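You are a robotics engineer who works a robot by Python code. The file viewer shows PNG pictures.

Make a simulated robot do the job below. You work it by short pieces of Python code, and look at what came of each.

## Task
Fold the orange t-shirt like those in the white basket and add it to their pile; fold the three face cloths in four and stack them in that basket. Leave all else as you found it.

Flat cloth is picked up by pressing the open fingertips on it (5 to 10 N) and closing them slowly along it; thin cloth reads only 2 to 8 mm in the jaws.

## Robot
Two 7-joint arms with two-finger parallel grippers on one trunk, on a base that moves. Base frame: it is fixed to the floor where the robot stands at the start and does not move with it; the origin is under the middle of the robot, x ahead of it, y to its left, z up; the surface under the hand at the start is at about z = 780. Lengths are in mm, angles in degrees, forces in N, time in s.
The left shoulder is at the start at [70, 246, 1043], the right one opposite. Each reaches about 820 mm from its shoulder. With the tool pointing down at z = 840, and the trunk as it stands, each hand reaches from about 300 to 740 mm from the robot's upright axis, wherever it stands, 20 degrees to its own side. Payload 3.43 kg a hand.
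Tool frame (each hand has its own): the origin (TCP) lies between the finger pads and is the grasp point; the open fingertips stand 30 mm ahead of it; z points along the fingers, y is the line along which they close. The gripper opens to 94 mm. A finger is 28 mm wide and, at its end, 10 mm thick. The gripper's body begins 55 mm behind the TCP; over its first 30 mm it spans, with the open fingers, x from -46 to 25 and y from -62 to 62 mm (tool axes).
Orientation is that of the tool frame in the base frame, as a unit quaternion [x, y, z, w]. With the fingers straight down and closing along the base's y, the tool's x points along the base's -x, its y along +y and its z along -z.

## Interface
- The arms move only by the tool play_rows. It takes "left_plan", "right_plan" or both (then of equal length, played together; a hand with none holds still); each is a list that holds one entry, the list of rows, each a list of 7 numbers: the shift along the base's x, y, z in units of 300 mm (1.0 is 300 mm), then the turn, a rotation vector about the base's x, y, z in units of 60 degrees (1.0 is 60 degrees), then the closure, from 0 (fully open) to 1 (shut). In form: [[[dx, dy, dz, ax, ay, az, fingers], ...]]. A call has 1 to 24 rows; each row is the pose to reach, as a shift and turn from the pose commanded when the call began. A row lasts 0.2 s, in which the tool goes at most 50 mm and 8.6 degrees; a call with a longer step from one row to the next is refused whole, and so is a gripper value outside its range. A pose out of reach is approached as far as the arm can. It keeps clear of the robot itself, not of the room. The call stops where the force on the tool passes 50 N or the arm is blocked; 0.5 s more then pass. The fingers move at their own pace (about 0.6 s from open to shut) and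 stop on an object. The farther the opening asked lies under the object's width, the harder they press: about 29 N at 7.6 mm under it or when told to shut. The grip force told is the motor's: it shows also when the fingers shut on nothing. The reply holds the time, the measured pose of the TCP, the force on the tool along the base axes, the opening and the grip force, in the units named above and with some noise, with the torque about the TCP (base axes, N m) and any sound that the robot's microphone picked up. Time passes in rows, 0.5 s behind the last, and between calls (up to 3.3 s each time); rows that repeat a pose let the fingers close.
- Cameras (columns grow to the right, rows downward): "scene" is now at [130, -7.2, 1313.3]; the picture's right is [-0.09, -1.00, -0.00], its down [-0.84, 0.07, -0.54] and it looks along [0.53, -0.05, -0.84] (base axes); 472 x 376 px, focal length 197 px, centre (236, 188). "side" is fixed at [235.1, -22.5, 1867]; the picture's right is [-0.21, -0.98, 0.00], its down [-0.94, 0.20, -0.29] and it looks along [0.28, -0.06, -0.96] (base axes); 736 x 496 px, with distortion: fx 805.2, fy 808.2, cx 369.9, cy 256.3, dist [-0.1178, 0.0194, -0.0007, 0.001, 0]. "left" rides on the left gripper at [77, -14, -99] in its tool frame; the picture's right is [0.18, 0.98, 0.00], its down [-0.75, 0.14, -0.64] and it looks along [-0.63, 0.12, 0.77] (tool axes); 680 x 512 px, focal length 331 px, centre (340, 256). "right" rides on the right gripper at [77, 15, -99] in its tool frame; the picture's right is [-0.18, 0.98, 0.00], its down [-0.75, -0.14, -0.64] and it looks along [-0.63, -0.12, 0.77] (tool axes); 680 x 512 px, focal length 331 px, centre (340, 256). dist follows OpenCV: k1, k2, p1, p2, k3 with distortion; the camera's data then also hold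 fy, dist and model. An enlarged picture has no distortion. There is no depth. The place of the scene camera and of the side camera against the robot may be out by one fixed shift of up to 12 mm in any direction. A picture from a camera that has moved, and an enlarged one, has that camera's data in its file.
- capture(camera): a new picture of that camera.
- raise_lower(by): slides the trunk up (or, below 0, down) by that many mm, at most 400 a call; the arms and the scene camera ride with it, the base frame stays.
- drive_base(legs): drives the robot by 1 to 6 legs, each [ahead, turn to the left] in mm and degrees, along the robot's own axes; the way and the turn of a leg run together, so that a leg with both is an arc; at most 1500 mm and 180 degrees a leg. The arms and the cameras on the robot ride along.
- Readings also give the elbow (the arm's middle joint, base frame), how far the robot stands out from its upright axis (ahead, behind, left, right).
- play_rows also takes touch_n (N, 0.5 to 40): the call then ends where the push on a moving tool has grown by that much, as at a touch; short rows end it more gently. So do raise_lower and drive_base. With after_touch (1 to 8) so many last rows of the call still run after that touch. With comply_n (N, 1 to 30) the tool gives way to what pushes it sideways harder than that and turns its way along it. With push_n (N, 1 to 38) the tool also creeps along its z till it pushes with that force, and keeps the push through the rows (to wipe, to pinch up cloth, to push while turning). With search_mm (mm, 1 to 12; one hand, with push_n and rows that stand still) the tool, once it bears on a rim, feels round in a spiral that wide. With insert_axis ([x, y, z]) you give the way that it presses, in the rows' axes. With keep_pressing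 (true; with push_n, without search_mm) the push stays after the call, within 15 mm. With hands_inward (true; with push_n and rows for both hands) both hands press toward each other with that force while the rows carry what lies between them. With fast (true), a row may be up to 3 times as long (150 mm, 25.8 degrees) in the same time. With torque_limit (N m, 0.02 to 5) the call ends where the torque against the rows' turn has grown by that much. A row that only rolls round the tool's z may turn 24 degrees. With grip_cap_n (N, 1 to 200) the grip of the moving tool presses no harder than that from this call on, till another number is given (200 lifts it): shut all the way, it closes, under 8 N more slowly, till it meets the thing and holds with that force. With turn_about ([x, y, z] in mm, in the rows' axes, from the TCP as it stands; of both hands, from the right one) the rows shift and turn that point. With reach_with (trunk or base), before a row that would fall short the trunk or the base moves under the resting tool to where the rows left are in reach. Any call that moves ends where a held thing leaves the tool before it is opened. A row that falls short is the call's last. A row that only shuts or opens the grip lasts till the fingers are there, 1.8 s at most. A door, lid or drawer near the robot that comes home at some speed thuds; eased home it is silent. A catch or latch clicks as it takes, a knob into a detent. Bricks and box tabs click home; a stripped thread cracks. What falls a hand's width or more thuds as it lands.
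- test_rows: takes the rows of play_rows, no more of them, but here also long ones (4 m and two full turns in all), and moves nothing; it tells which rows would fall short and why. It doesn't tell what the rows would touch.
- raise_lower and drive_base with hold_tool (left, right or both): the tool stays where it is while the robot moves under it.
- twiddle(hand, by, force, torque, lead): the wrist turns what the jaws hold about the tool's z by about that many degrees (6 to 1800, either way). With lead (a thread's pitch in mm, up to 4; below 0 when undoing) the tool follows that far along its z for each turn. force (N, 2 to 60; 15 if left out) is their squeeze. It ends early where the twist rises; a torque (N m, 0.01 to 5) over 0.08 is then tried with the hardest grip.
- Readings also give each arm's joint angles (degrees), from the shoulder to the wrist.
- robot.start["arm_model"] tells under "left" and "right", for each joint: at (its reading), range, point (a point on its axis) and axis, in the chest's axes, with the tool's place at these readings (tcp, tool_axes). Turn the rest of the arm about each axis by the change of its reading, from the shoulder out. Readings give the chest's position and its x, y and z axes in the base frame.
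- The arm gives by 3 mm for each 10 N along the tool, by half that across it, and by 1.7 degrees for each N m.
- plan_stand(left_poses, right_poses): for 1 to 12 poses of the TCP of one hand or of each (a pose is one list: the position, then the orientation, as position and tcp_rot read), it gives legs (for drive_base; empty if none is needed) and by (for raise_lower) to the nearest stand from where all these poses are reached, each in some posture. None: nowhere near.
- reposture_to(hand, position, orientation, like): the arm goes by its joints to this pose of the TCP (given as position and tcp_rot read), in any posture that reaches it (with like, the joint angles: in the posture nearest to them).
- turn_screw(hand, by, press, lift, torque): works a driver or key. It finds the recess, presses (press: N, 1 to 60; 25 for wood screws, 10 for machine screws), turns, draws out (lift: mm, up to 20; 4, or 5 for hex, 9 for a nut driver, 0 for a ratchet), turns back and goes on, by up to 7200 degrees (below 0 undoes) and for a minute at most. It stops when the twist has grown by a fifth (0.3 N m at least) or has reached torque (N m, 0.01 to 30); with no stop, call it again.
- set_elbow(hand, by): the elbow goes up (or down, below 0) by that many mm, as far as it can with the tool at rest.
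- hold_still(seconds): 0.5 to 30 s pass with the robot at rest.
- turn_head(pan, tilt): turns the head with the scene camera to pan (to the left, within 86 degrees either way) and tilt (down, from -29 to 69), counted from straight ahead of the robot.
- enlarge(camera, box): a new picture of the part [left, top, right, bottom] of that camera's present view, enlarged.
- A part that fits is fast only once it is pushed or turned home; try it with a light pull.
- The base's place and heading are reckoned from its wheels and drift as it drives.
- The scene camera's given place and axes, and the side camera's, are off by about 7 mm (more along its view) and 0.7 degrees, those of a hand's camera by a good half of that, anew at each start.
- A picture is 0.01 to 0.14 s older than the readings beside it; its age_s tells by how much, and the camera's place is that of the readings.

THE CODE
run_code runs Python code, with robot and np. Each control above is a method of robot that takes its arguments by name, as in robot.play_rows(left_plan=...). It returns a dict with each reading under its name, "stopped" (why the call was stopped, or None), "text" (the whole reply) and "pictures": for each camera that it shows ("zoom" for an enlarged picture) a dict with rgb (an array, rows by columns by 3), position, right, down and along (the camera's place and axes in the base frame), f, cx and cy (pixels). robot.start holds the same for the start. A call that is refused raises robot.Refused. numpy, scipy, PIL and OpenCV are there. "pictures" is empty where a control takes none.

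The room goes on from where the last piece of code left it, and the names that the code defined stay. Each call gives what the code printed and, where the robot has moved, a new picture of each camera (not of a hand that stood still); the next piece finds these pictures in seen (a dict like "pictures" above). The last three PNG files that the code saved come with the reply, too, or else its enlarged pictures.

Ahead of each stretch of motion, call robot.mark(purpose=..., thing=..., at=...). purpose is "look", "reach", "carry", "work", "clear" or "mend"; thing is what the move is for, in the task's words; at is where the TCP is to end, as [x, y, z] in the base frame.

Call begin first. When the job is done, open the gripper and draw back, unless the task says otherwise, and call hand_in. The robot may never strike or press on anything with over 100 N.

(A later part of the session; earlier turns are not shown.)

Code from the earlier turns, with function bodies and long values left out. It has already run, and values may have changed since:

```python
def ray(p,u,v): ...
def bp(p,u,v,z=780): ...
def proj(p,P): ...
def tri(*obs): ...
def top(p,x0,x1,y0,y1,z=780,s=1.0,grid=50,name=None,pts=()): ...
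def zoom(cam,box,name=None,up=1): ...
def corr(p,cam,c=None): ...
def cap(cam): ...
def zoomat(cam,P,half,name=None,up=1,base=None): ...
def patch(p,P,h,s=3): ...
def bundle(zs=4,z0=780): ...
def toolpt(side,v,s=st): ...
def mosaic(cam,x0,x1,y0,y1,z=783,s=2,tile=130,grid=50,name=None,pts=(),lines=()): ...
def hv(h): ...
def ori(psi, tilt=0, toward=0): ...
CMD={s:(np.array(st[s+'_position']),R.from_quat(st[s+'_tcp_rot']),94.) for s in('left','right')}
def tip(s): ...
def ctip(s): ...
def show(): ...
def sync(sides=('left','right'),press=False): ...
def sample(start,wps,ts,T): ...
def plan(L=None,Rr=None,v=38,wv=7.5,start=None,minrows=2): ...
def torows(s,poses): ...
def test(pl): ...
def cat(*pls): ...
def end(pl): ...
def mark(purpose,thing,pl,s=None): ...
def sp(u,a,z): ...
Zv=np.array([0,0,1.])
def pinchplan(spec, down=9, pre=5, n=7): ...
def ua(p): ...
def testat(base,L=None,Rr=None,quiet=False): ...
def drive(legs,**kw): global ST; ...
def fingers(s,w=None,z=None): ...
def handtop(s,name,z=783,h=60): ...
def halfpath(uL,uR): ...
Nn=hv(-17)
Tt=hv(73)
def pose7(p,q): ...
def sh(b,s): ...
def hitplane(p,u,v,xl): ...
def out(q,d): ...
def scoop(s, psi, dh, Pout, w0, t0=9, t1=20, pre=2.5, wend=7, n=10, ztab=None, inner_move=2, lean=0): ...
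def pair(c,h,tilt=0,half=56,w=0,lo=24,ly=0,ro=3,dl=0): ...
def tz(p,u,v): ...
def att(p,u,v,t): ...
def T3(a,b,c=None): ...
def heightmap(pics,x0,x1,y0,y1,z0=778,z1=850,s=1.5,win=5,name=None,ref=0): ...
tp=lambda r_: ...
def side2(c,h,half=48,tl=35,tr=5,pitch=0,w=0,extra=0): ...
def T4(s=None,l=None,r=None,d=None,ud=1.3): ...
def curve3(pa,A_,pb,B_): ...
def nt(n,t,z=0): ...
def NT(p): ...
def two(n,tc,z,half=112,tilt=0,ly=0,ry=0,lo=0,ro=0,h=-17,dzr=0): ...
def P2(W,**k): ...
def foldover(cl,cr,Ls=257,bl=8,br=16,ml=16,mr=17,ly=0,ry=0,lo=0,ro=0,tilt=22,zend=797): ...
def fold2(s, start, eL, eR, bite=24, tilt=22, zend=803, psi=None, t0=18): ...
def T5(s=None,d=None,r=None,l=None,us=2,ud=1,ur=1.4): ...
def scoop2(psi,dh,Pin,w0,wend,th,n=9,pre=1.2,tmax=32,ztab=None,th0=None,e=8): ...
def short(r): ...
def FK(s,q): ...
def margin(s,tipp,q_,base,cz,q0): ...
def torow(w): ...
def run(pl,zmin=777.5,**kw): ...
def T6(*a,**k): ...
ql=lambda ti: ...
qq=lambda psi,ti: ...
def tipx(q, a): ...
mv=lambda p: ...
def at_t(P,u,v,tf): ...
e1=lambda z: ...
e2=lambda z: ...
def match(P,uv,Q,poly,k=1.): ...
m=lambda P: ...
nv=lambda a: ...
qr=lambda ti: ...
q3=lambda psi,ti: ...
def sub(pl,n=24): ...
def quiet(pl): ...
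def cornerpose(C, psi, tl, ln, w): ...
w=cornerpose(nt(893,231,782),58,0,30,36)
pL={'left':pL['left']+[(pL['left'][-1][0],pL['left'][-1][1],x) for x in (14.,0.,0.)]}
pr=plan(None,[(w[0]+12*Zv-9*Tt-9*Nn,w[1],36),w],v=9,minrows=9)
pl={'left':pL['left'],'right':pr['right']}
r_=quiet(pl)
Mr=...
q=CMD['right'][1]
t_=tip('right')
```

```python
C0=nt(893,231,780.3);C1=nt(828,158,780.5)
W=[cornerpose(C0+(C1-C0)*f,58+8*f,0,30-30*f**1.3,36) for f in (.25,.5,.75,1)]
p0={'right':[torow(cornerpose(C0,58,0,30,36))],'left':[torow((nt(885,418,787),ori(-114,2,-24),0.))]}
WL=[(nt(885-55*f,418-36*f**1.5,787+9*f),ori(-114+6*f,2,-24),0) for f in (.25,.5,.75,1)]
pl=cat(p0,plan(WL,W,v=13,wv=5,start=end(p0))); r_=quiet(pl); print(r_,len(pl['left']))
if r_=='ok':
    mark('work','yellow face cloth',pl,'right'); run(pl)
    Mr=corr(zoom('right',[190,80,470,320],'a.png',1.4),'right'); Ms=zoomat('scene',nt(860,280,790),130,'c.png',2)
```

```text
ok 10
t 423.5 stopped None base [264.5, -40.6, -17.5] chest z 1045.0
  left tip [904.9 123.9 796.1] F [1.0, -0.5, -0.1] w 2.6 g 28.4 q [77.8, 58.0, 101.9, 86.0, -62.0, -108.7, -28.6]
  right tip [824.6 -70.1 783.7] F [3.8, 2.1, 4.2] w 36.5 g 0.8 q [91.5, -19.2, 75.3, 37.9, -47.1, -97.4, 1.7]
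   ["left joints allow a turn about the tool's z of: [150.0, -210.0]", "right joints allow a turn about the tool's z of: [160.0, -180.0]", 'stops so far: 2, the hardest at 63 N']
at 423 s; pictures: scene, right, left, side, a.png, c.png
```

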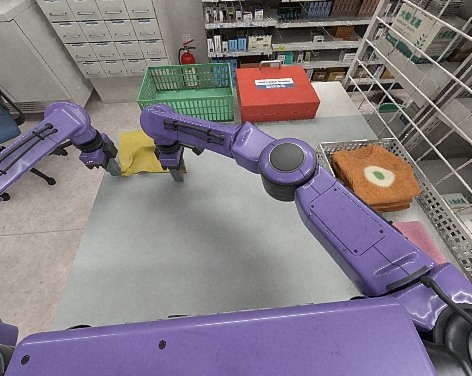

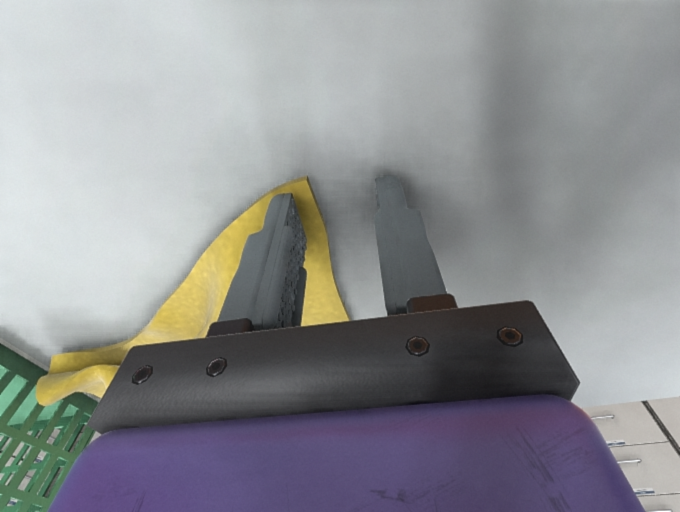

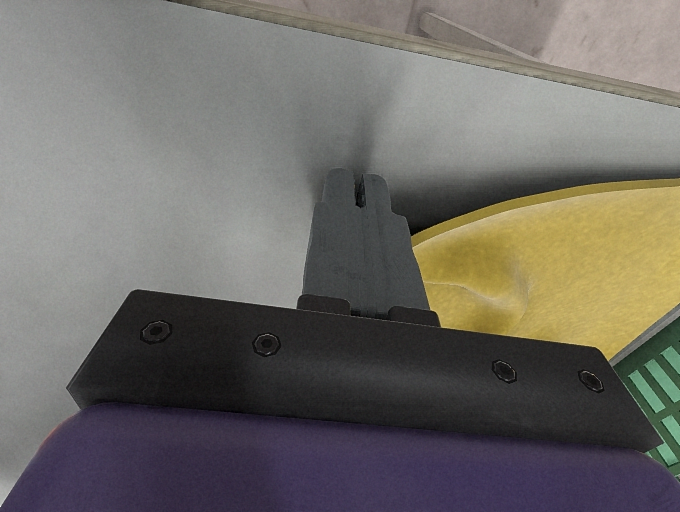

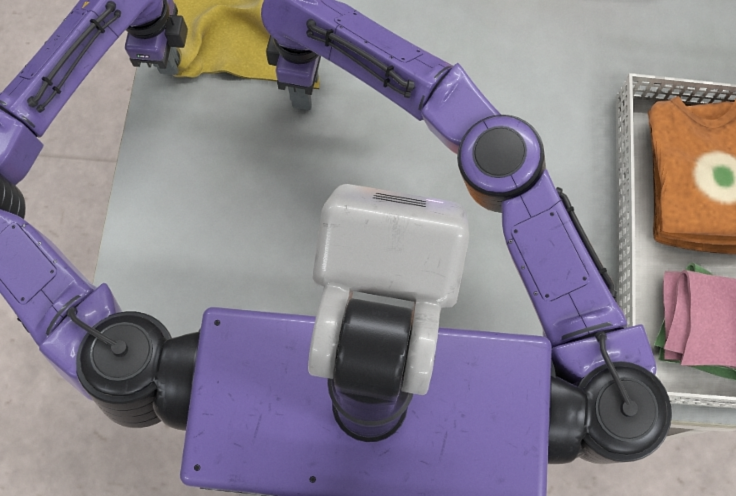

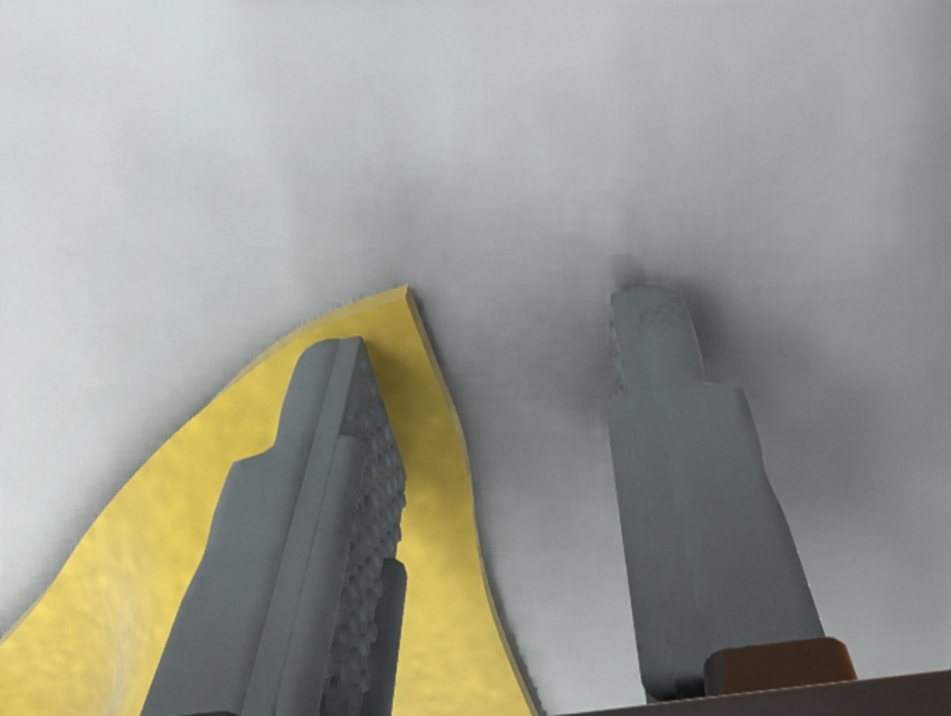

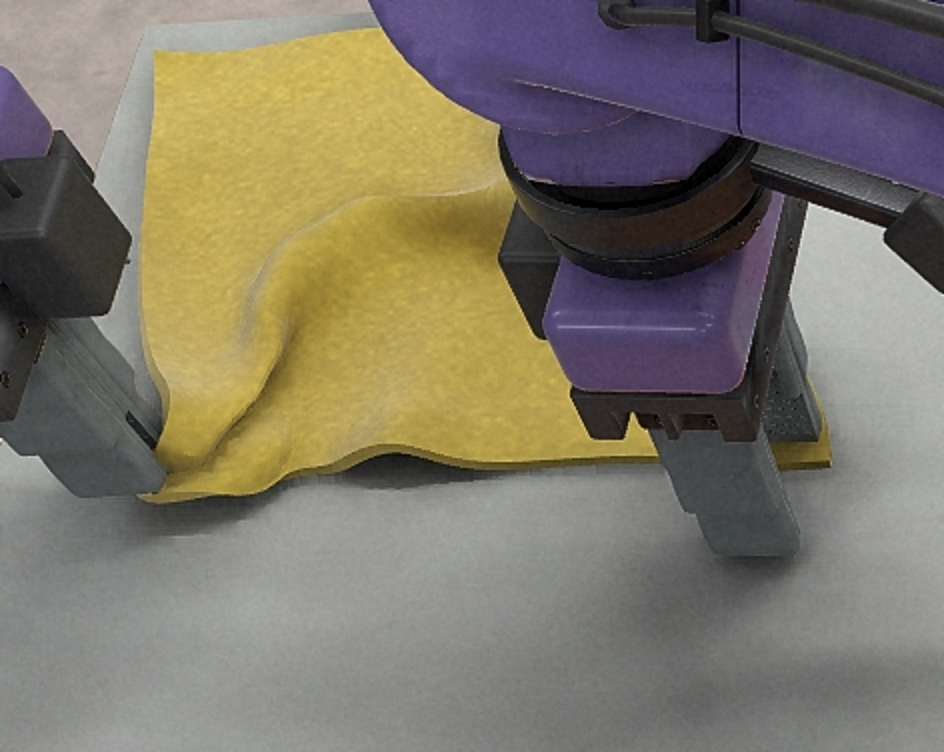

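```python
for nm,u,v,z in (('corner t',406,292,785),('edge t',440,385,785),('edge t2',466,460,785),('edge3',480,570,785),('right edge',300,335,785),('re2',230,388,785)):
    print(nm,np.round(NT(bp(Mr,u/1.4,v/1.4,z)),1))
q=CMD['right'][1]; t_=tip('right')
for nm,o in (('far in R',[14,-18,0]),('far in L',[-14,-18,0]),('near in R',[14,18,0])):
    P=t_+q.apply(o); print(nm,np.round(NT(P),1))
print(NT(ctip('right')))
```

```text
corner t [816.3 152.8 785. ]
edge t [816.9 169.  785. ]
edge t2 [817.7 183.7 785. ]
edge3 [823.1 207.7 785. ]
right edge [833.8 154.7 785. ]
re2 [847.9 160.  785. ]
far in R [825.2 158.  783.7]
far in L [828.6 185.7 783.7]
near in R [789.5 162.3 783.7]
[807.7 173.1 780.5]
at 423 s; pictures: none, as the robot has not moved
```

```python
sr=scoop('right',71,161,nt(808,171,0),36,t0=6,pre=3.2)
s0=tp(sr[0]); print(NT(s0))
pre_=[torow((nt(809,173,786),ori(67,3,-23),36.)),torow((nt(817,172,789),ori(69,5,-21),36.)),torow((nt(824,171,788),ori(71,6,-19),36.)),torow((s0+2.5*Zv,ori(71,6,-19),36.))]
pl={'right':pre_+sr+[sr[-1]]}; r_=quiet(pl); print(r_)
if r_=='ok':
    mark('reach','yellow face cloth',pl,'right'); run(pl)
    Mr=corr(zoom('right',[190,80,470,320],'a.png',1.4),'right'); Ms=zoomat('scene',ctip('right'),50,'c.png',2); zoomat('side',ctip('right'),50,'b.png',1.3)
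```

```text
[825.9 170.4 780.8]
ok
t 427.0 stopped None base [264.5, -40.6, -17.5] chest z 1042.3
  left tip [904.7 123.3 796.2] F [0.5, 0.0, -0.3] w 2.6 g 28.7 q [78.1, 58.0, 101.9, 86.0, -61.7, -109.0, -28.5]
  right tip [852.  -84.3 785.7] F [0.2, -2.4, 6.7] w 3.0 g 28.8 q [98.4, -13.1, 67.8, 57.9, -66.9, -79.8, 7.3]
   ["right joints allow a turn about the tool's z of: [170.0, -180.0]", 'stops so far: 2, the hardest at 63 N']
at 427 s; pictures: scene, right, side, a.png, c.png, b.png
```

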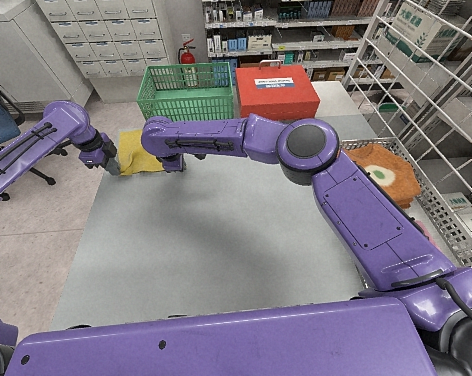

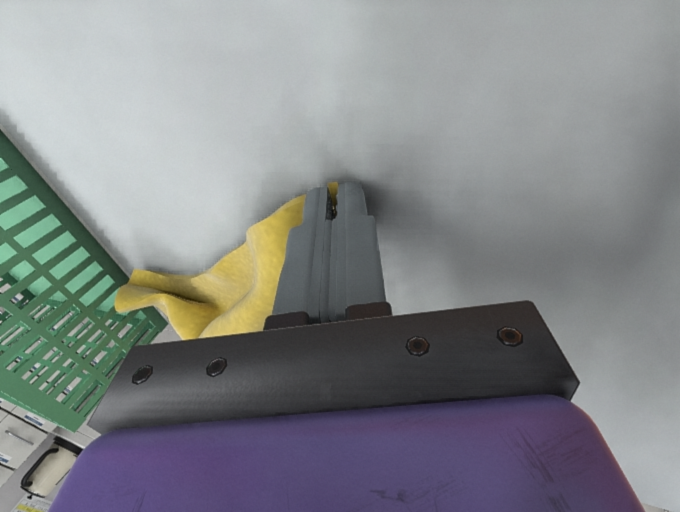

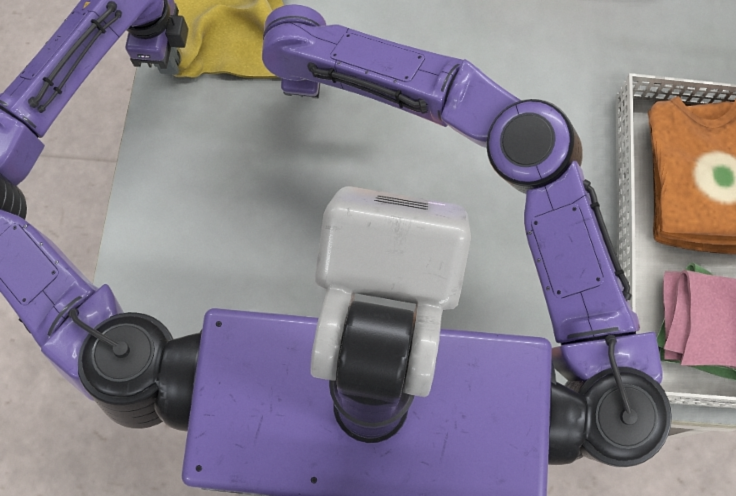

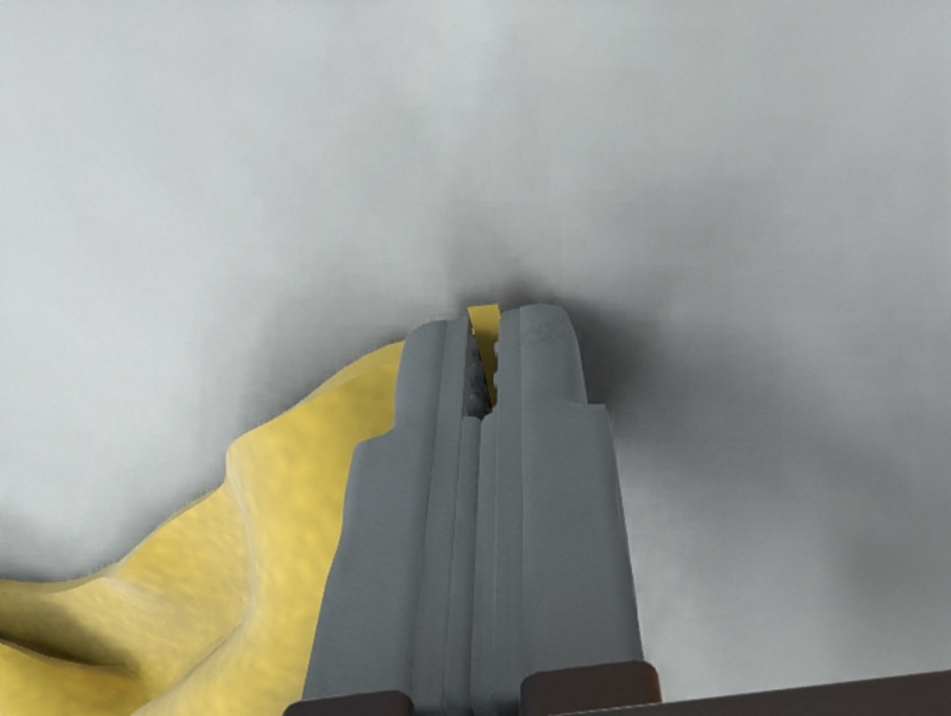

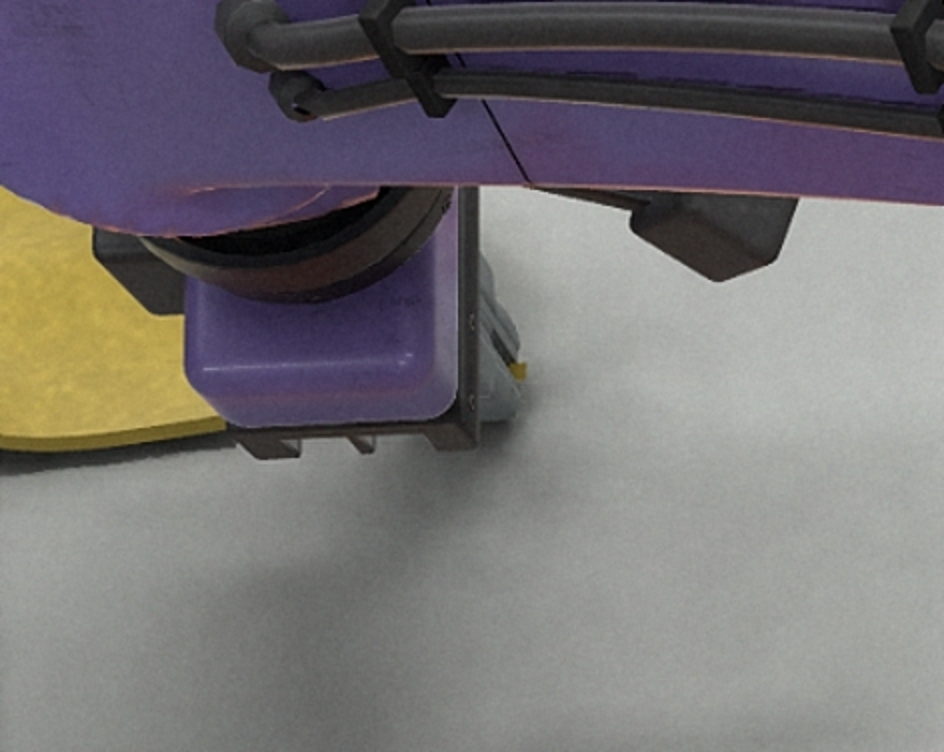

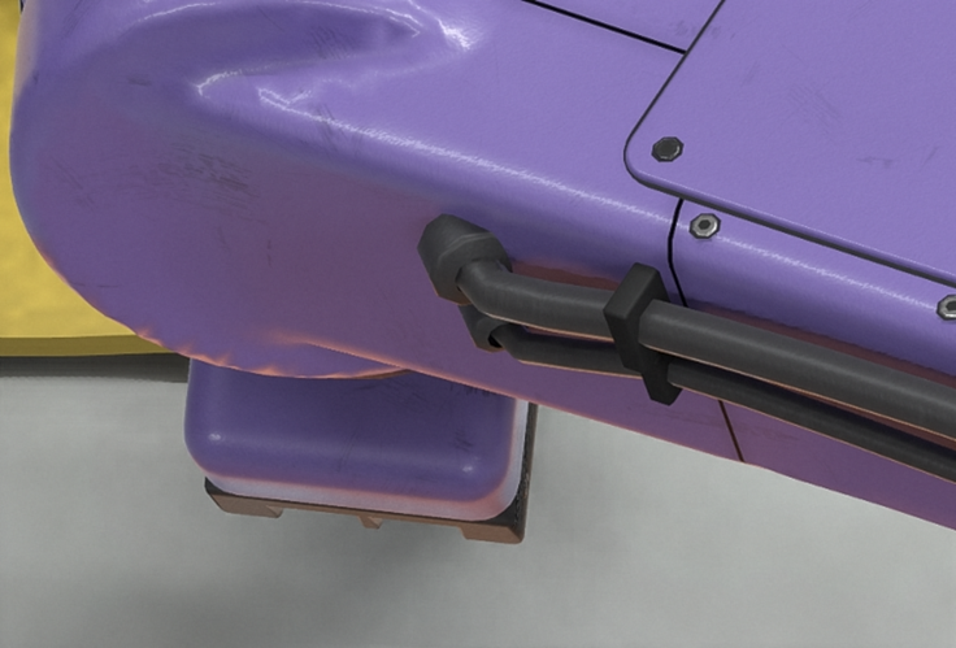

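```python
p1=plan([(nt(816,393,790),ori(-106,0,-16),0)],v=10)
p2=plan([(nt(822,394,792),ori(-106,0,-16),22),(nt(828,398,806),ori(-106,3,-16),34),(nt(822,396,824),ori(-106,6,-16),36)],v=13,start=end(p1))
pl=cat(p1,p2); r_=quiet(pl); print(r_,len(pl['left']))
if r_=='ok':
    mark('work','yellow face cloth',pl,'left'); run(pl)
    Ml=corr(zoom('left',[210,60,510,320],'l.png',1.4),'left'); Ms=zoomat('scene',nt(840,370,790),60,'c.png',2); Md=zoomat('side',nt(840,370,790),55,'b.png',1.3)
```

```text
ok 10
t 429.5 stopped None base [264.5, -40.6, -17.5] chest z 1042.3
  left tip [900.9 139.2 824.1] F [1.1, -0.2, -0.8] w 35.0 g 0.0 q [80.9, 63.8, 101.6, 92.6, -62.7, -107.2, -26.4]
  right tip [852.1 -84.5 786.1] F [0.6, -1.5, 5.8] w 3.0 g 29.3 q [98.3, -13.1, 67.9, 57.8, -66.7, -79.9, 6.7]
   ["left joints allow a turn about the tool's z of: [150.0, -200.0]", 'stops so far: 2, the hardest at 63 N']
at 430 s; pictures: scene, left, side, l.png, c.png, b.png
```

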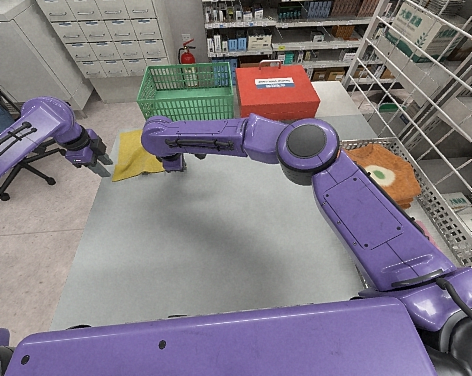

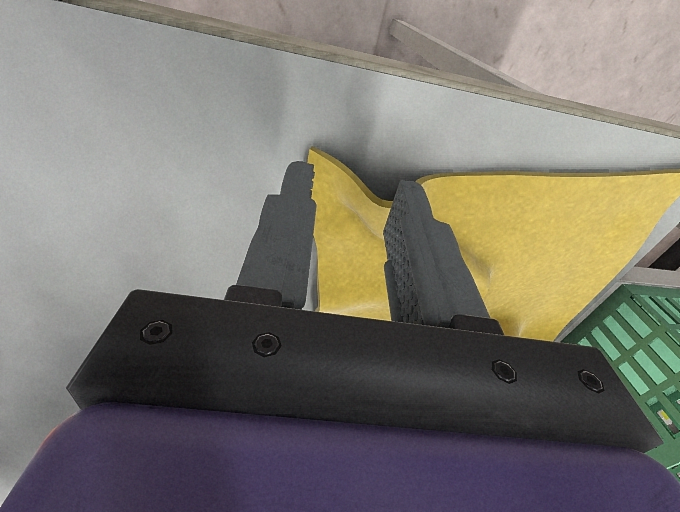

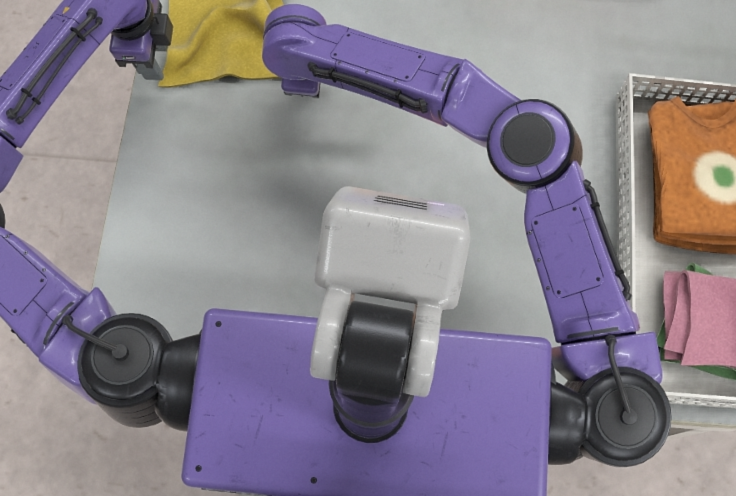

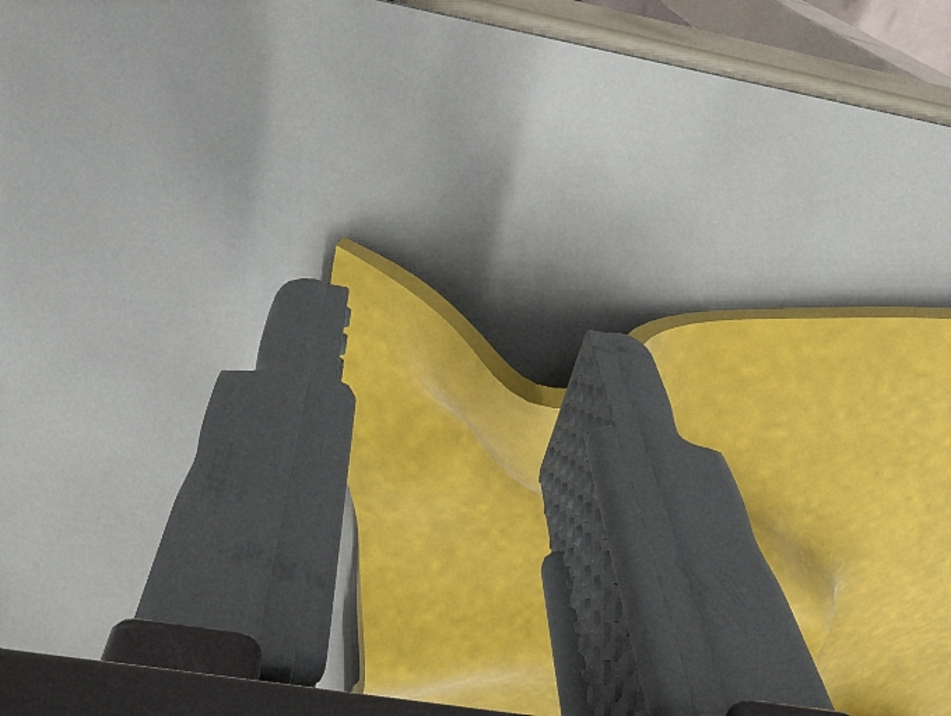

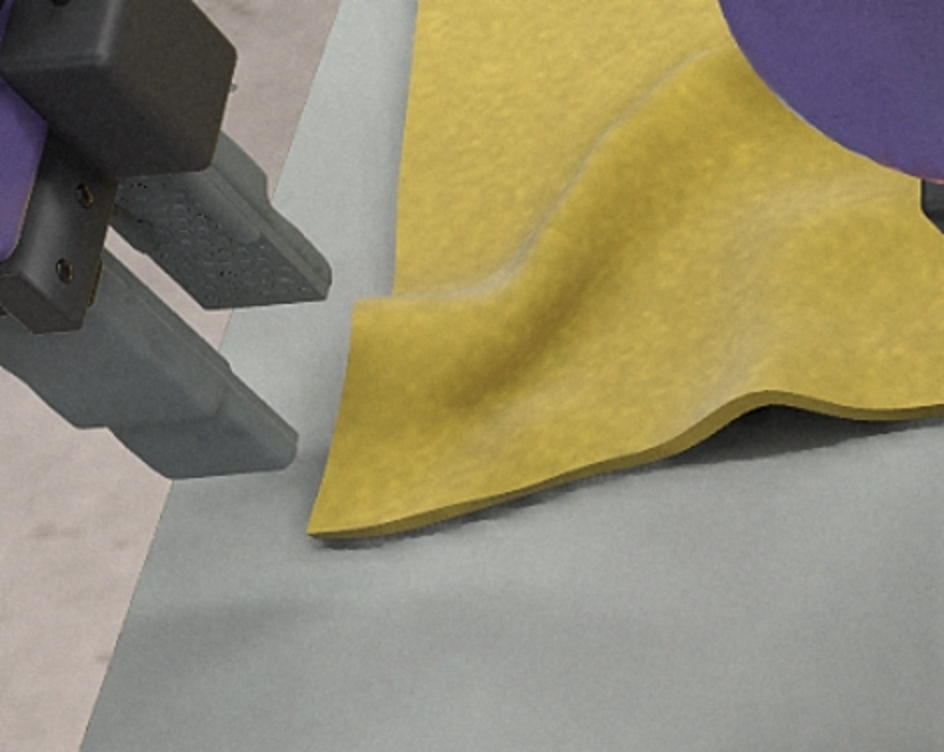

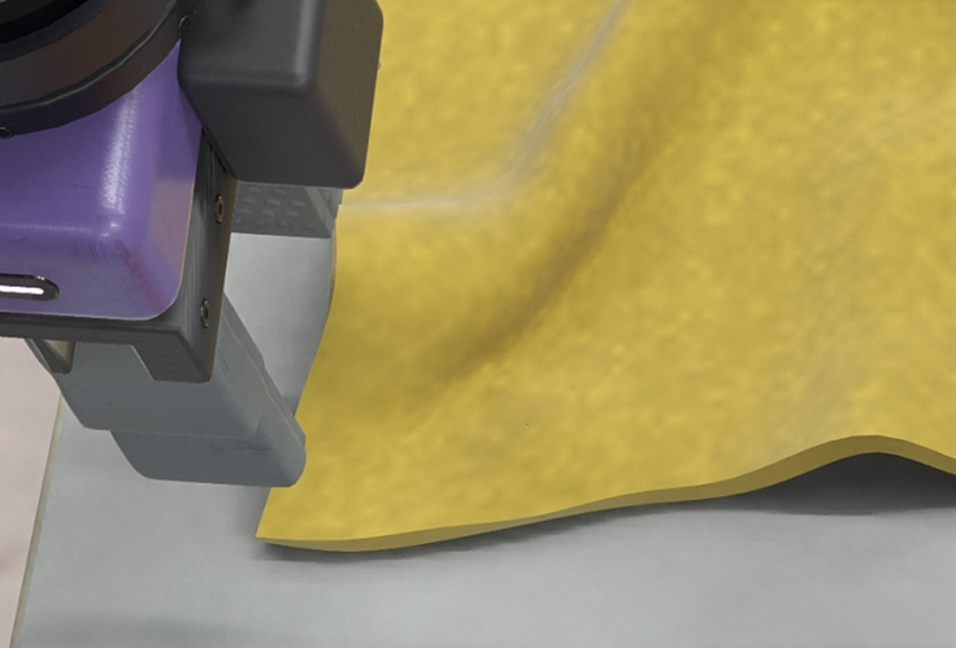

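```python
print(T6(s=(307,533),d=(257,538),l=(336,246),ud=1.3), np.round(NT(bp(Ml,336/1.4,246/1.4,785)),1), np.round(NT(bp(Ml,350/1.4,490/1.4,785)),1))
print([np.round(NT(bp(Ms,u/2,v/2,785)),1) for u,v in ((307,533),(400,520),(480,500),(660,445))])
print(T6(s=(355,300),l=(545,405)),T6(s=(338,430),l=(440,315)))
```

```text
(array([799.9, 403.1, 785.6]), [0.5, 2.0, 1.5]) [801.2 401.9 785. ] [812.1 346.3 785. ]
[array([800.8, 403.2, 785. ]), array([802.4, 381.9, 785. ]), array([806.4, 364. , 785. ]), array([818.6, 323.6, 785. ])]
(array([843.1, 388.1, 813.1]), [3.8, 3.8]) (array([821.8, 395.8, 795.5]), [0.9, 0.9])
at 430 s; pictures: none, as the robot has not moved
```

```python
sl=scoop('left',-101,169,nt(791,383.5,0),36,t0=6,pre=2.0)
s0=tp(sl[0]); p1=plan([(s0+14*Zv,sl[0][1],36),(s0,sl[0][1],36)],v=14)
pl=cat(p1,{'left':sl[1:]+[sl[-1]]}); r_=quiet(pl); print(r_,len(pl['left']))
if r_=='ok':
    mark('reach','yellow face cloth',pl,'left'); run(pl)
    Ml=corr(zoom('left',[210,60,510,320],'l.png',1.4),'left'); Ms=zoomat('scene',nt(840,330,790),90,'c.png',2)
```

```text
ok 17
t 433.4 stopped None base [264.6, -40.6, -17.5] chest z 1043.2
  left tip [898.2 131.4 786.6] F [1.8, 1.4, 5.2] w 3.4 g 29.6 q [72.6, 71.0, 101.9, 106.4, -86.0, -85.9, -20.9]
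  right tip [851.7 -84.3 786.2] F [1.0, -1.6, 4.6] w 3.0 g 28.9 q [98.2, -13.1, 67.9, 57.7, -66.8, -79.8, 6.7]
   ["left joints allow a turn about the tool's z of: [150.0, -190.0]", 'stops so far: 2, the hardest at 63 N']
at 433 s; pictures: scene, left, side, l.png, c.png
```

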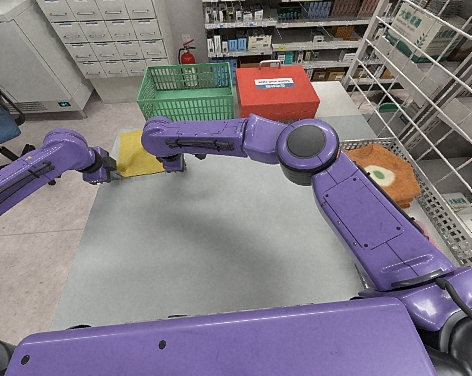

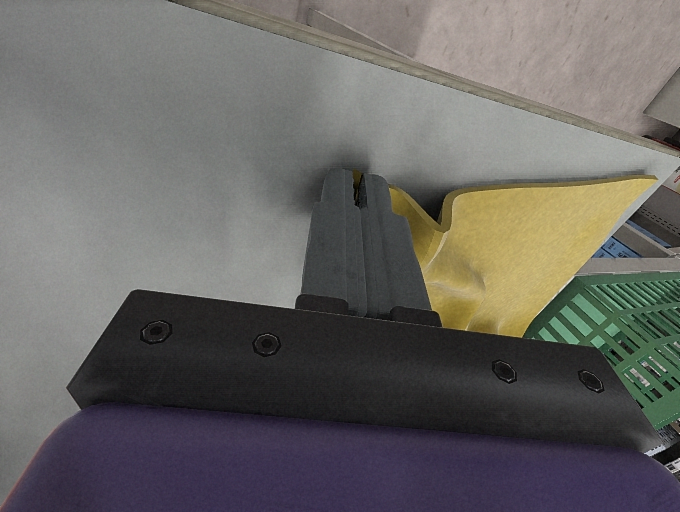

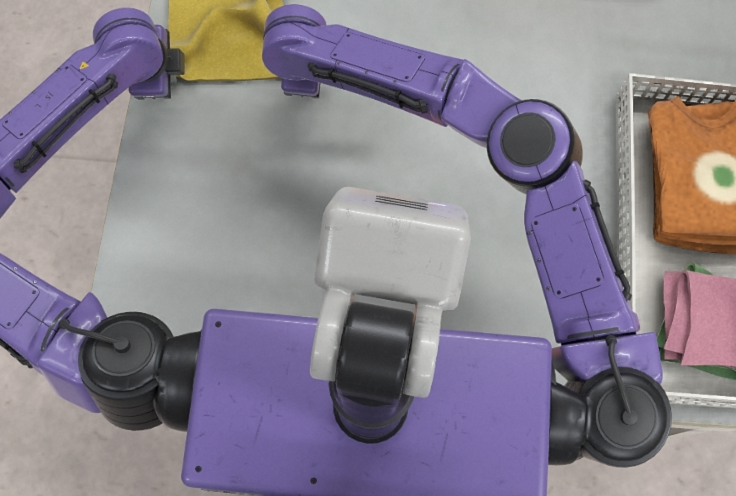

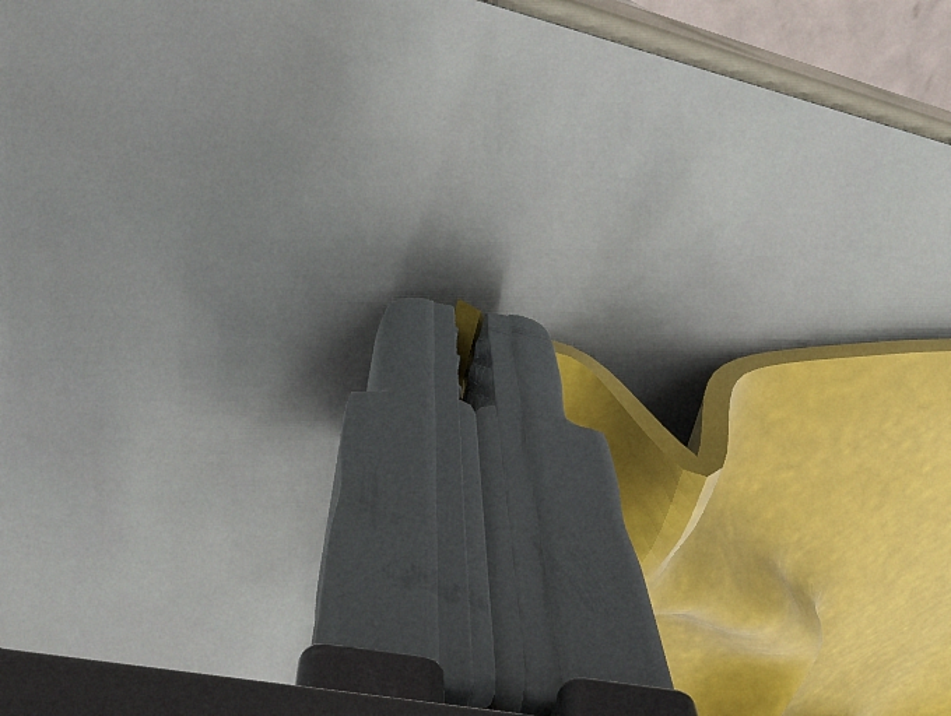

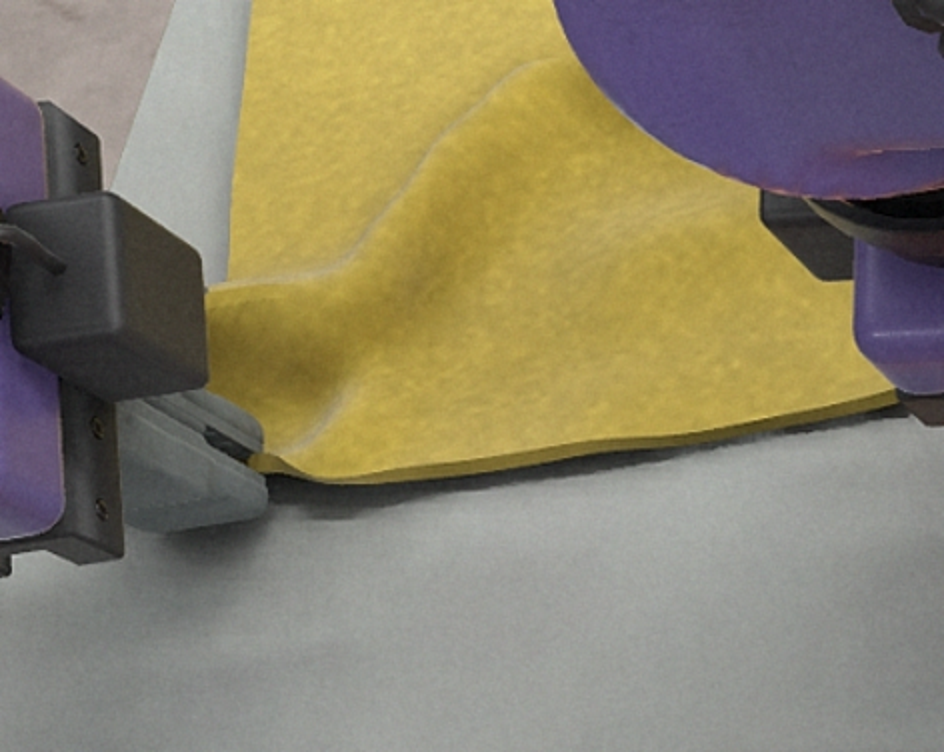

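```python
pl=P2([two(832,258,850,half=108,tilt=18,h=-13),two(836,175,960,half=107,tilt=16,h=-15),two(818,75,1030,half=107,tilt=15),two(795,35,1052,half=107.5,tilt=15)],v=26)
r_=quiet(pl); print(r_,len(pl['left']))
if r_=='ok':
    mark('work','yellow face cloth',pl,'left'); run(pl)
    Ms=zoomat('scene',nt(795,35,920),170,'c.png',2)
```

```text
ok 17
t 437.7 stopped None base [264.5, -40.6, -17.5] chest z 1044.1
  left tip [ 801.7  -95.1 1051.5] F [0.5, 0.1, -0.9] w 2.9 g 28.8 q [111.3, 32.2, 99.3, 91.3, -38.1, -128.7, 16.7]
  right tip [ 739.1 -302.3 1053.8] F [0.8, 0.8, 0.0] w 2.6 g 28.8 q [127.1, 32.1, 79.4, 90.6, -35.0, -110.7, 2.1]
   ["left joints allow a turn about the tool's z of: [210.0, -230.0]", "right joints allow a turn about the tool's z of: [230.0, -210.0]", 'stops so far: 2, the hardest at 63 N']
at 438 s; pictures: scene, right, left, side, c.png
```

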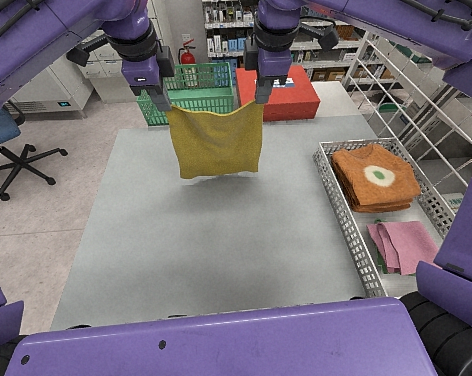

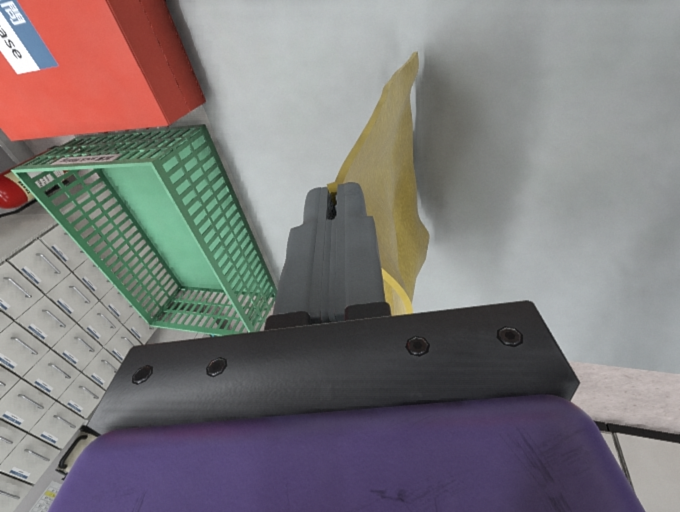

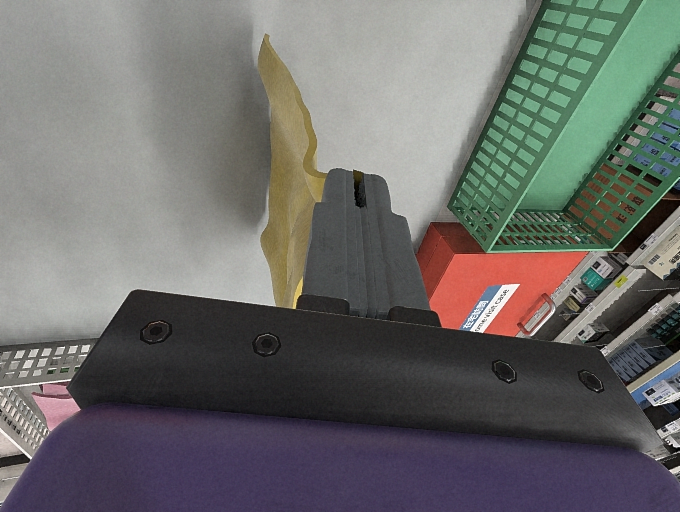

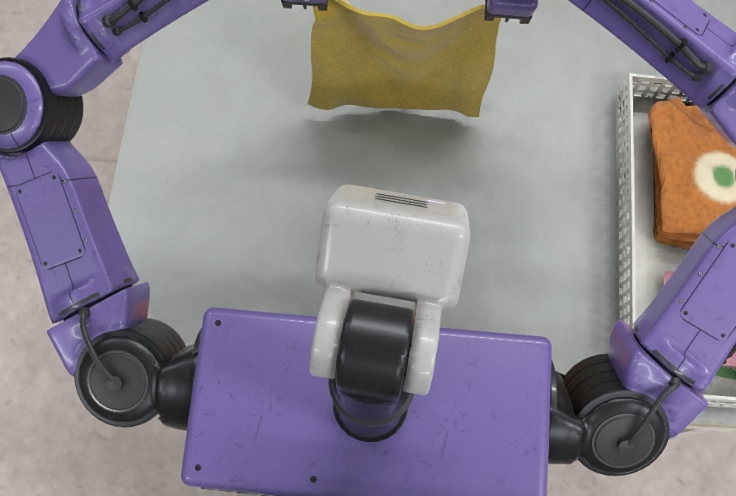

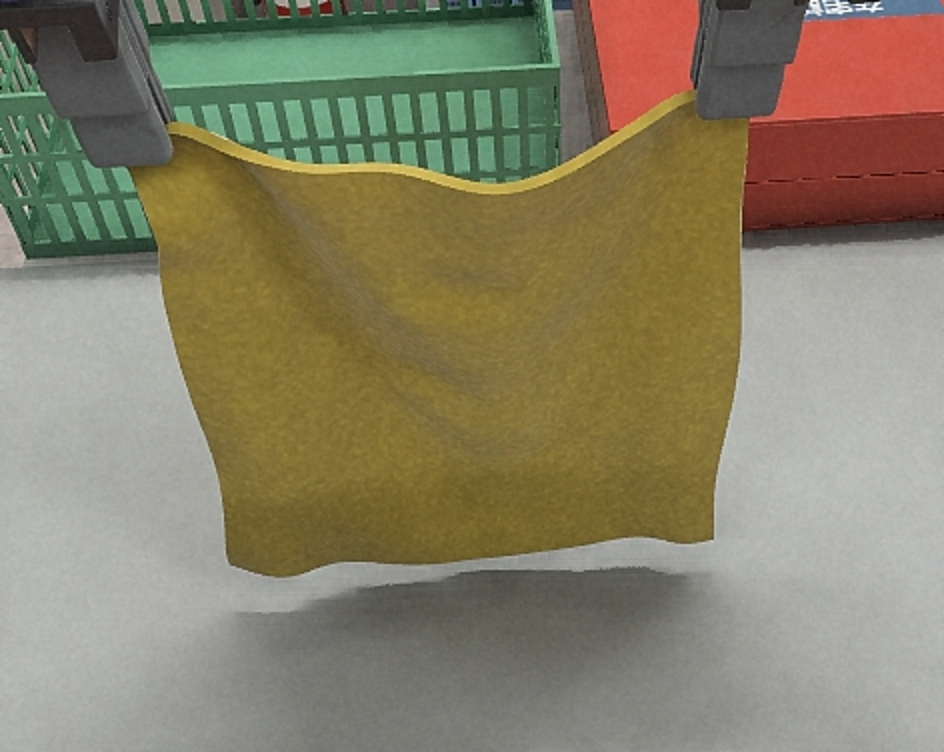

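```python
Ml=cap('left');Mr=cap('right');Md=cap('side')
print(T6(s=(230,565),d=(308,104),l=(267,34),ur=1),T6(s=(713,539),d=(479,117),r=(417,53),ur=1))
pl=P2([two(760,35,1012,half=110,tilt=12),two(680,35,968,half=111,tilt=8),two(600,35,898,half=111)],v=24)
r_=quiet(pl); print(r_,len(pl['left']))
if r_=='ok':
    mark('work','yellow face cloth',pl,'left'); run(pl)
    Ms=zoomat('scene',nt(690,35,820),190,'c.png',2); Ml=cap('left');Mr=cap('right')
```

```text
(array([776.2, 168.6, 814.8]), [3.9, 4.6, 1.0]) (array([780.2, -83.1, 801.2]), [1.3, 2.1, 2.2])
ok 13
t 442.6 stopped None base [264.5, -40.6, -17.5] chest z 1043.8
  left tip [615.8 -34.8 898. ] F [1.0, 0.0, 0.6] w 2.7 g 29.4 q [101.7, 47.5, 93.7, 132.8, -37.7, -114.9, 34.5]
  right tip [ 551.  -247.7  899.8] F [0.8, 0.8, 0.2] w 2.6 g 28.9 q [123.9, 46.8, 73.1, 132.7, -37.5, -97.2, 19.7]
   ["left joints allow a turn about the tool's z of: [240.0, -200.0]", "right joints allow a turn about the tool's z of: [200.0, -240.0]", 'stops so far: 2, the hardest at 63 N']
at 443 s; pictures: scene, right, left, side, c.png
```

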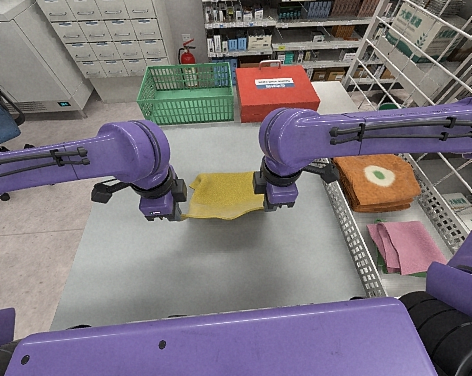

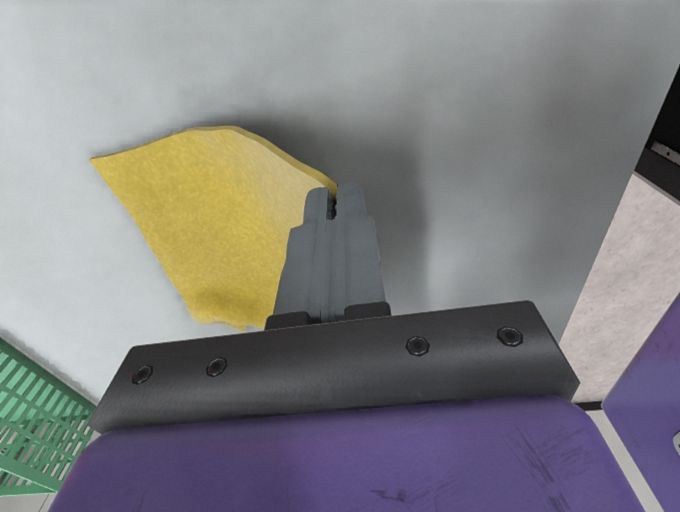

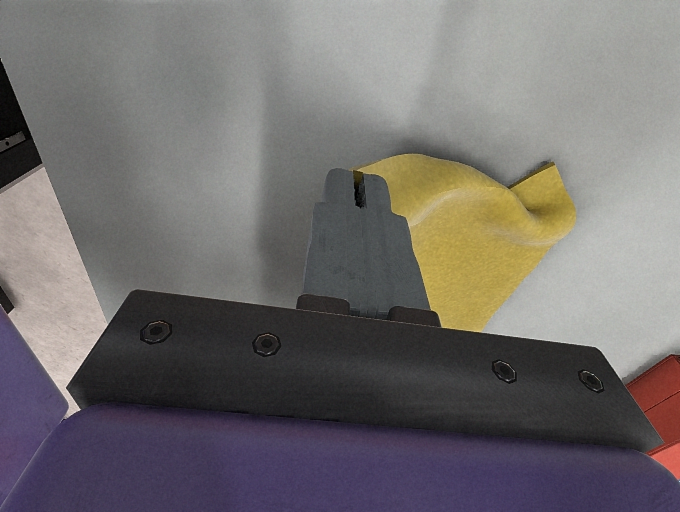

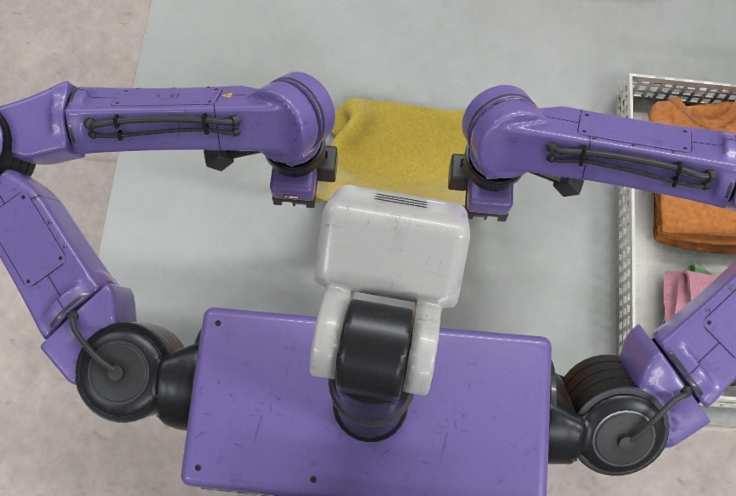

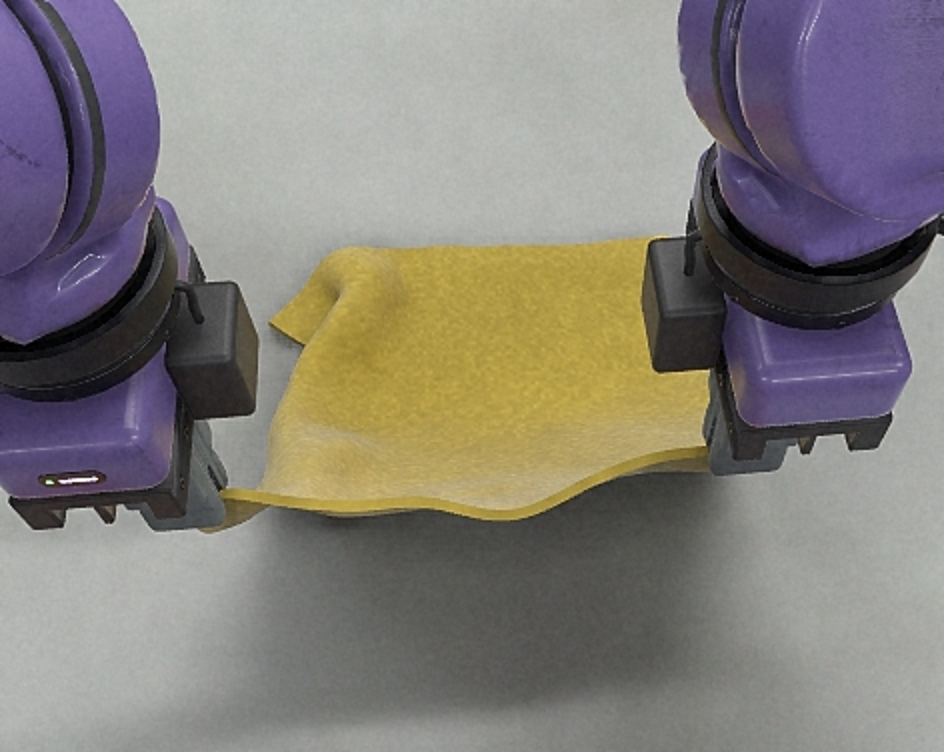

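```python
Ml=corr(zoom('left',[370,110,610,290],'l.png',1.4),'left'); Ms=zoomat('scene',nt(760,140,790),55,'c.png',2); Md=zoomat('side',nt(760,140,790),55,'b.png',1.3)
M0=cap('left'); print(np.round(NT(bp(M0,554,163,785))),np.round(NT(bp(M0,510,188,785))),np.round(NT(bp(M0,545,255,785))),np.round(NT(bp(Mr,91,159,785))))
```

```text
[758. 145. 785.] [736. 119. 785.] [803.  61. 785.] [792. -87. 785.]
at 443 s; pictures: l.png, c.png, b.png
```

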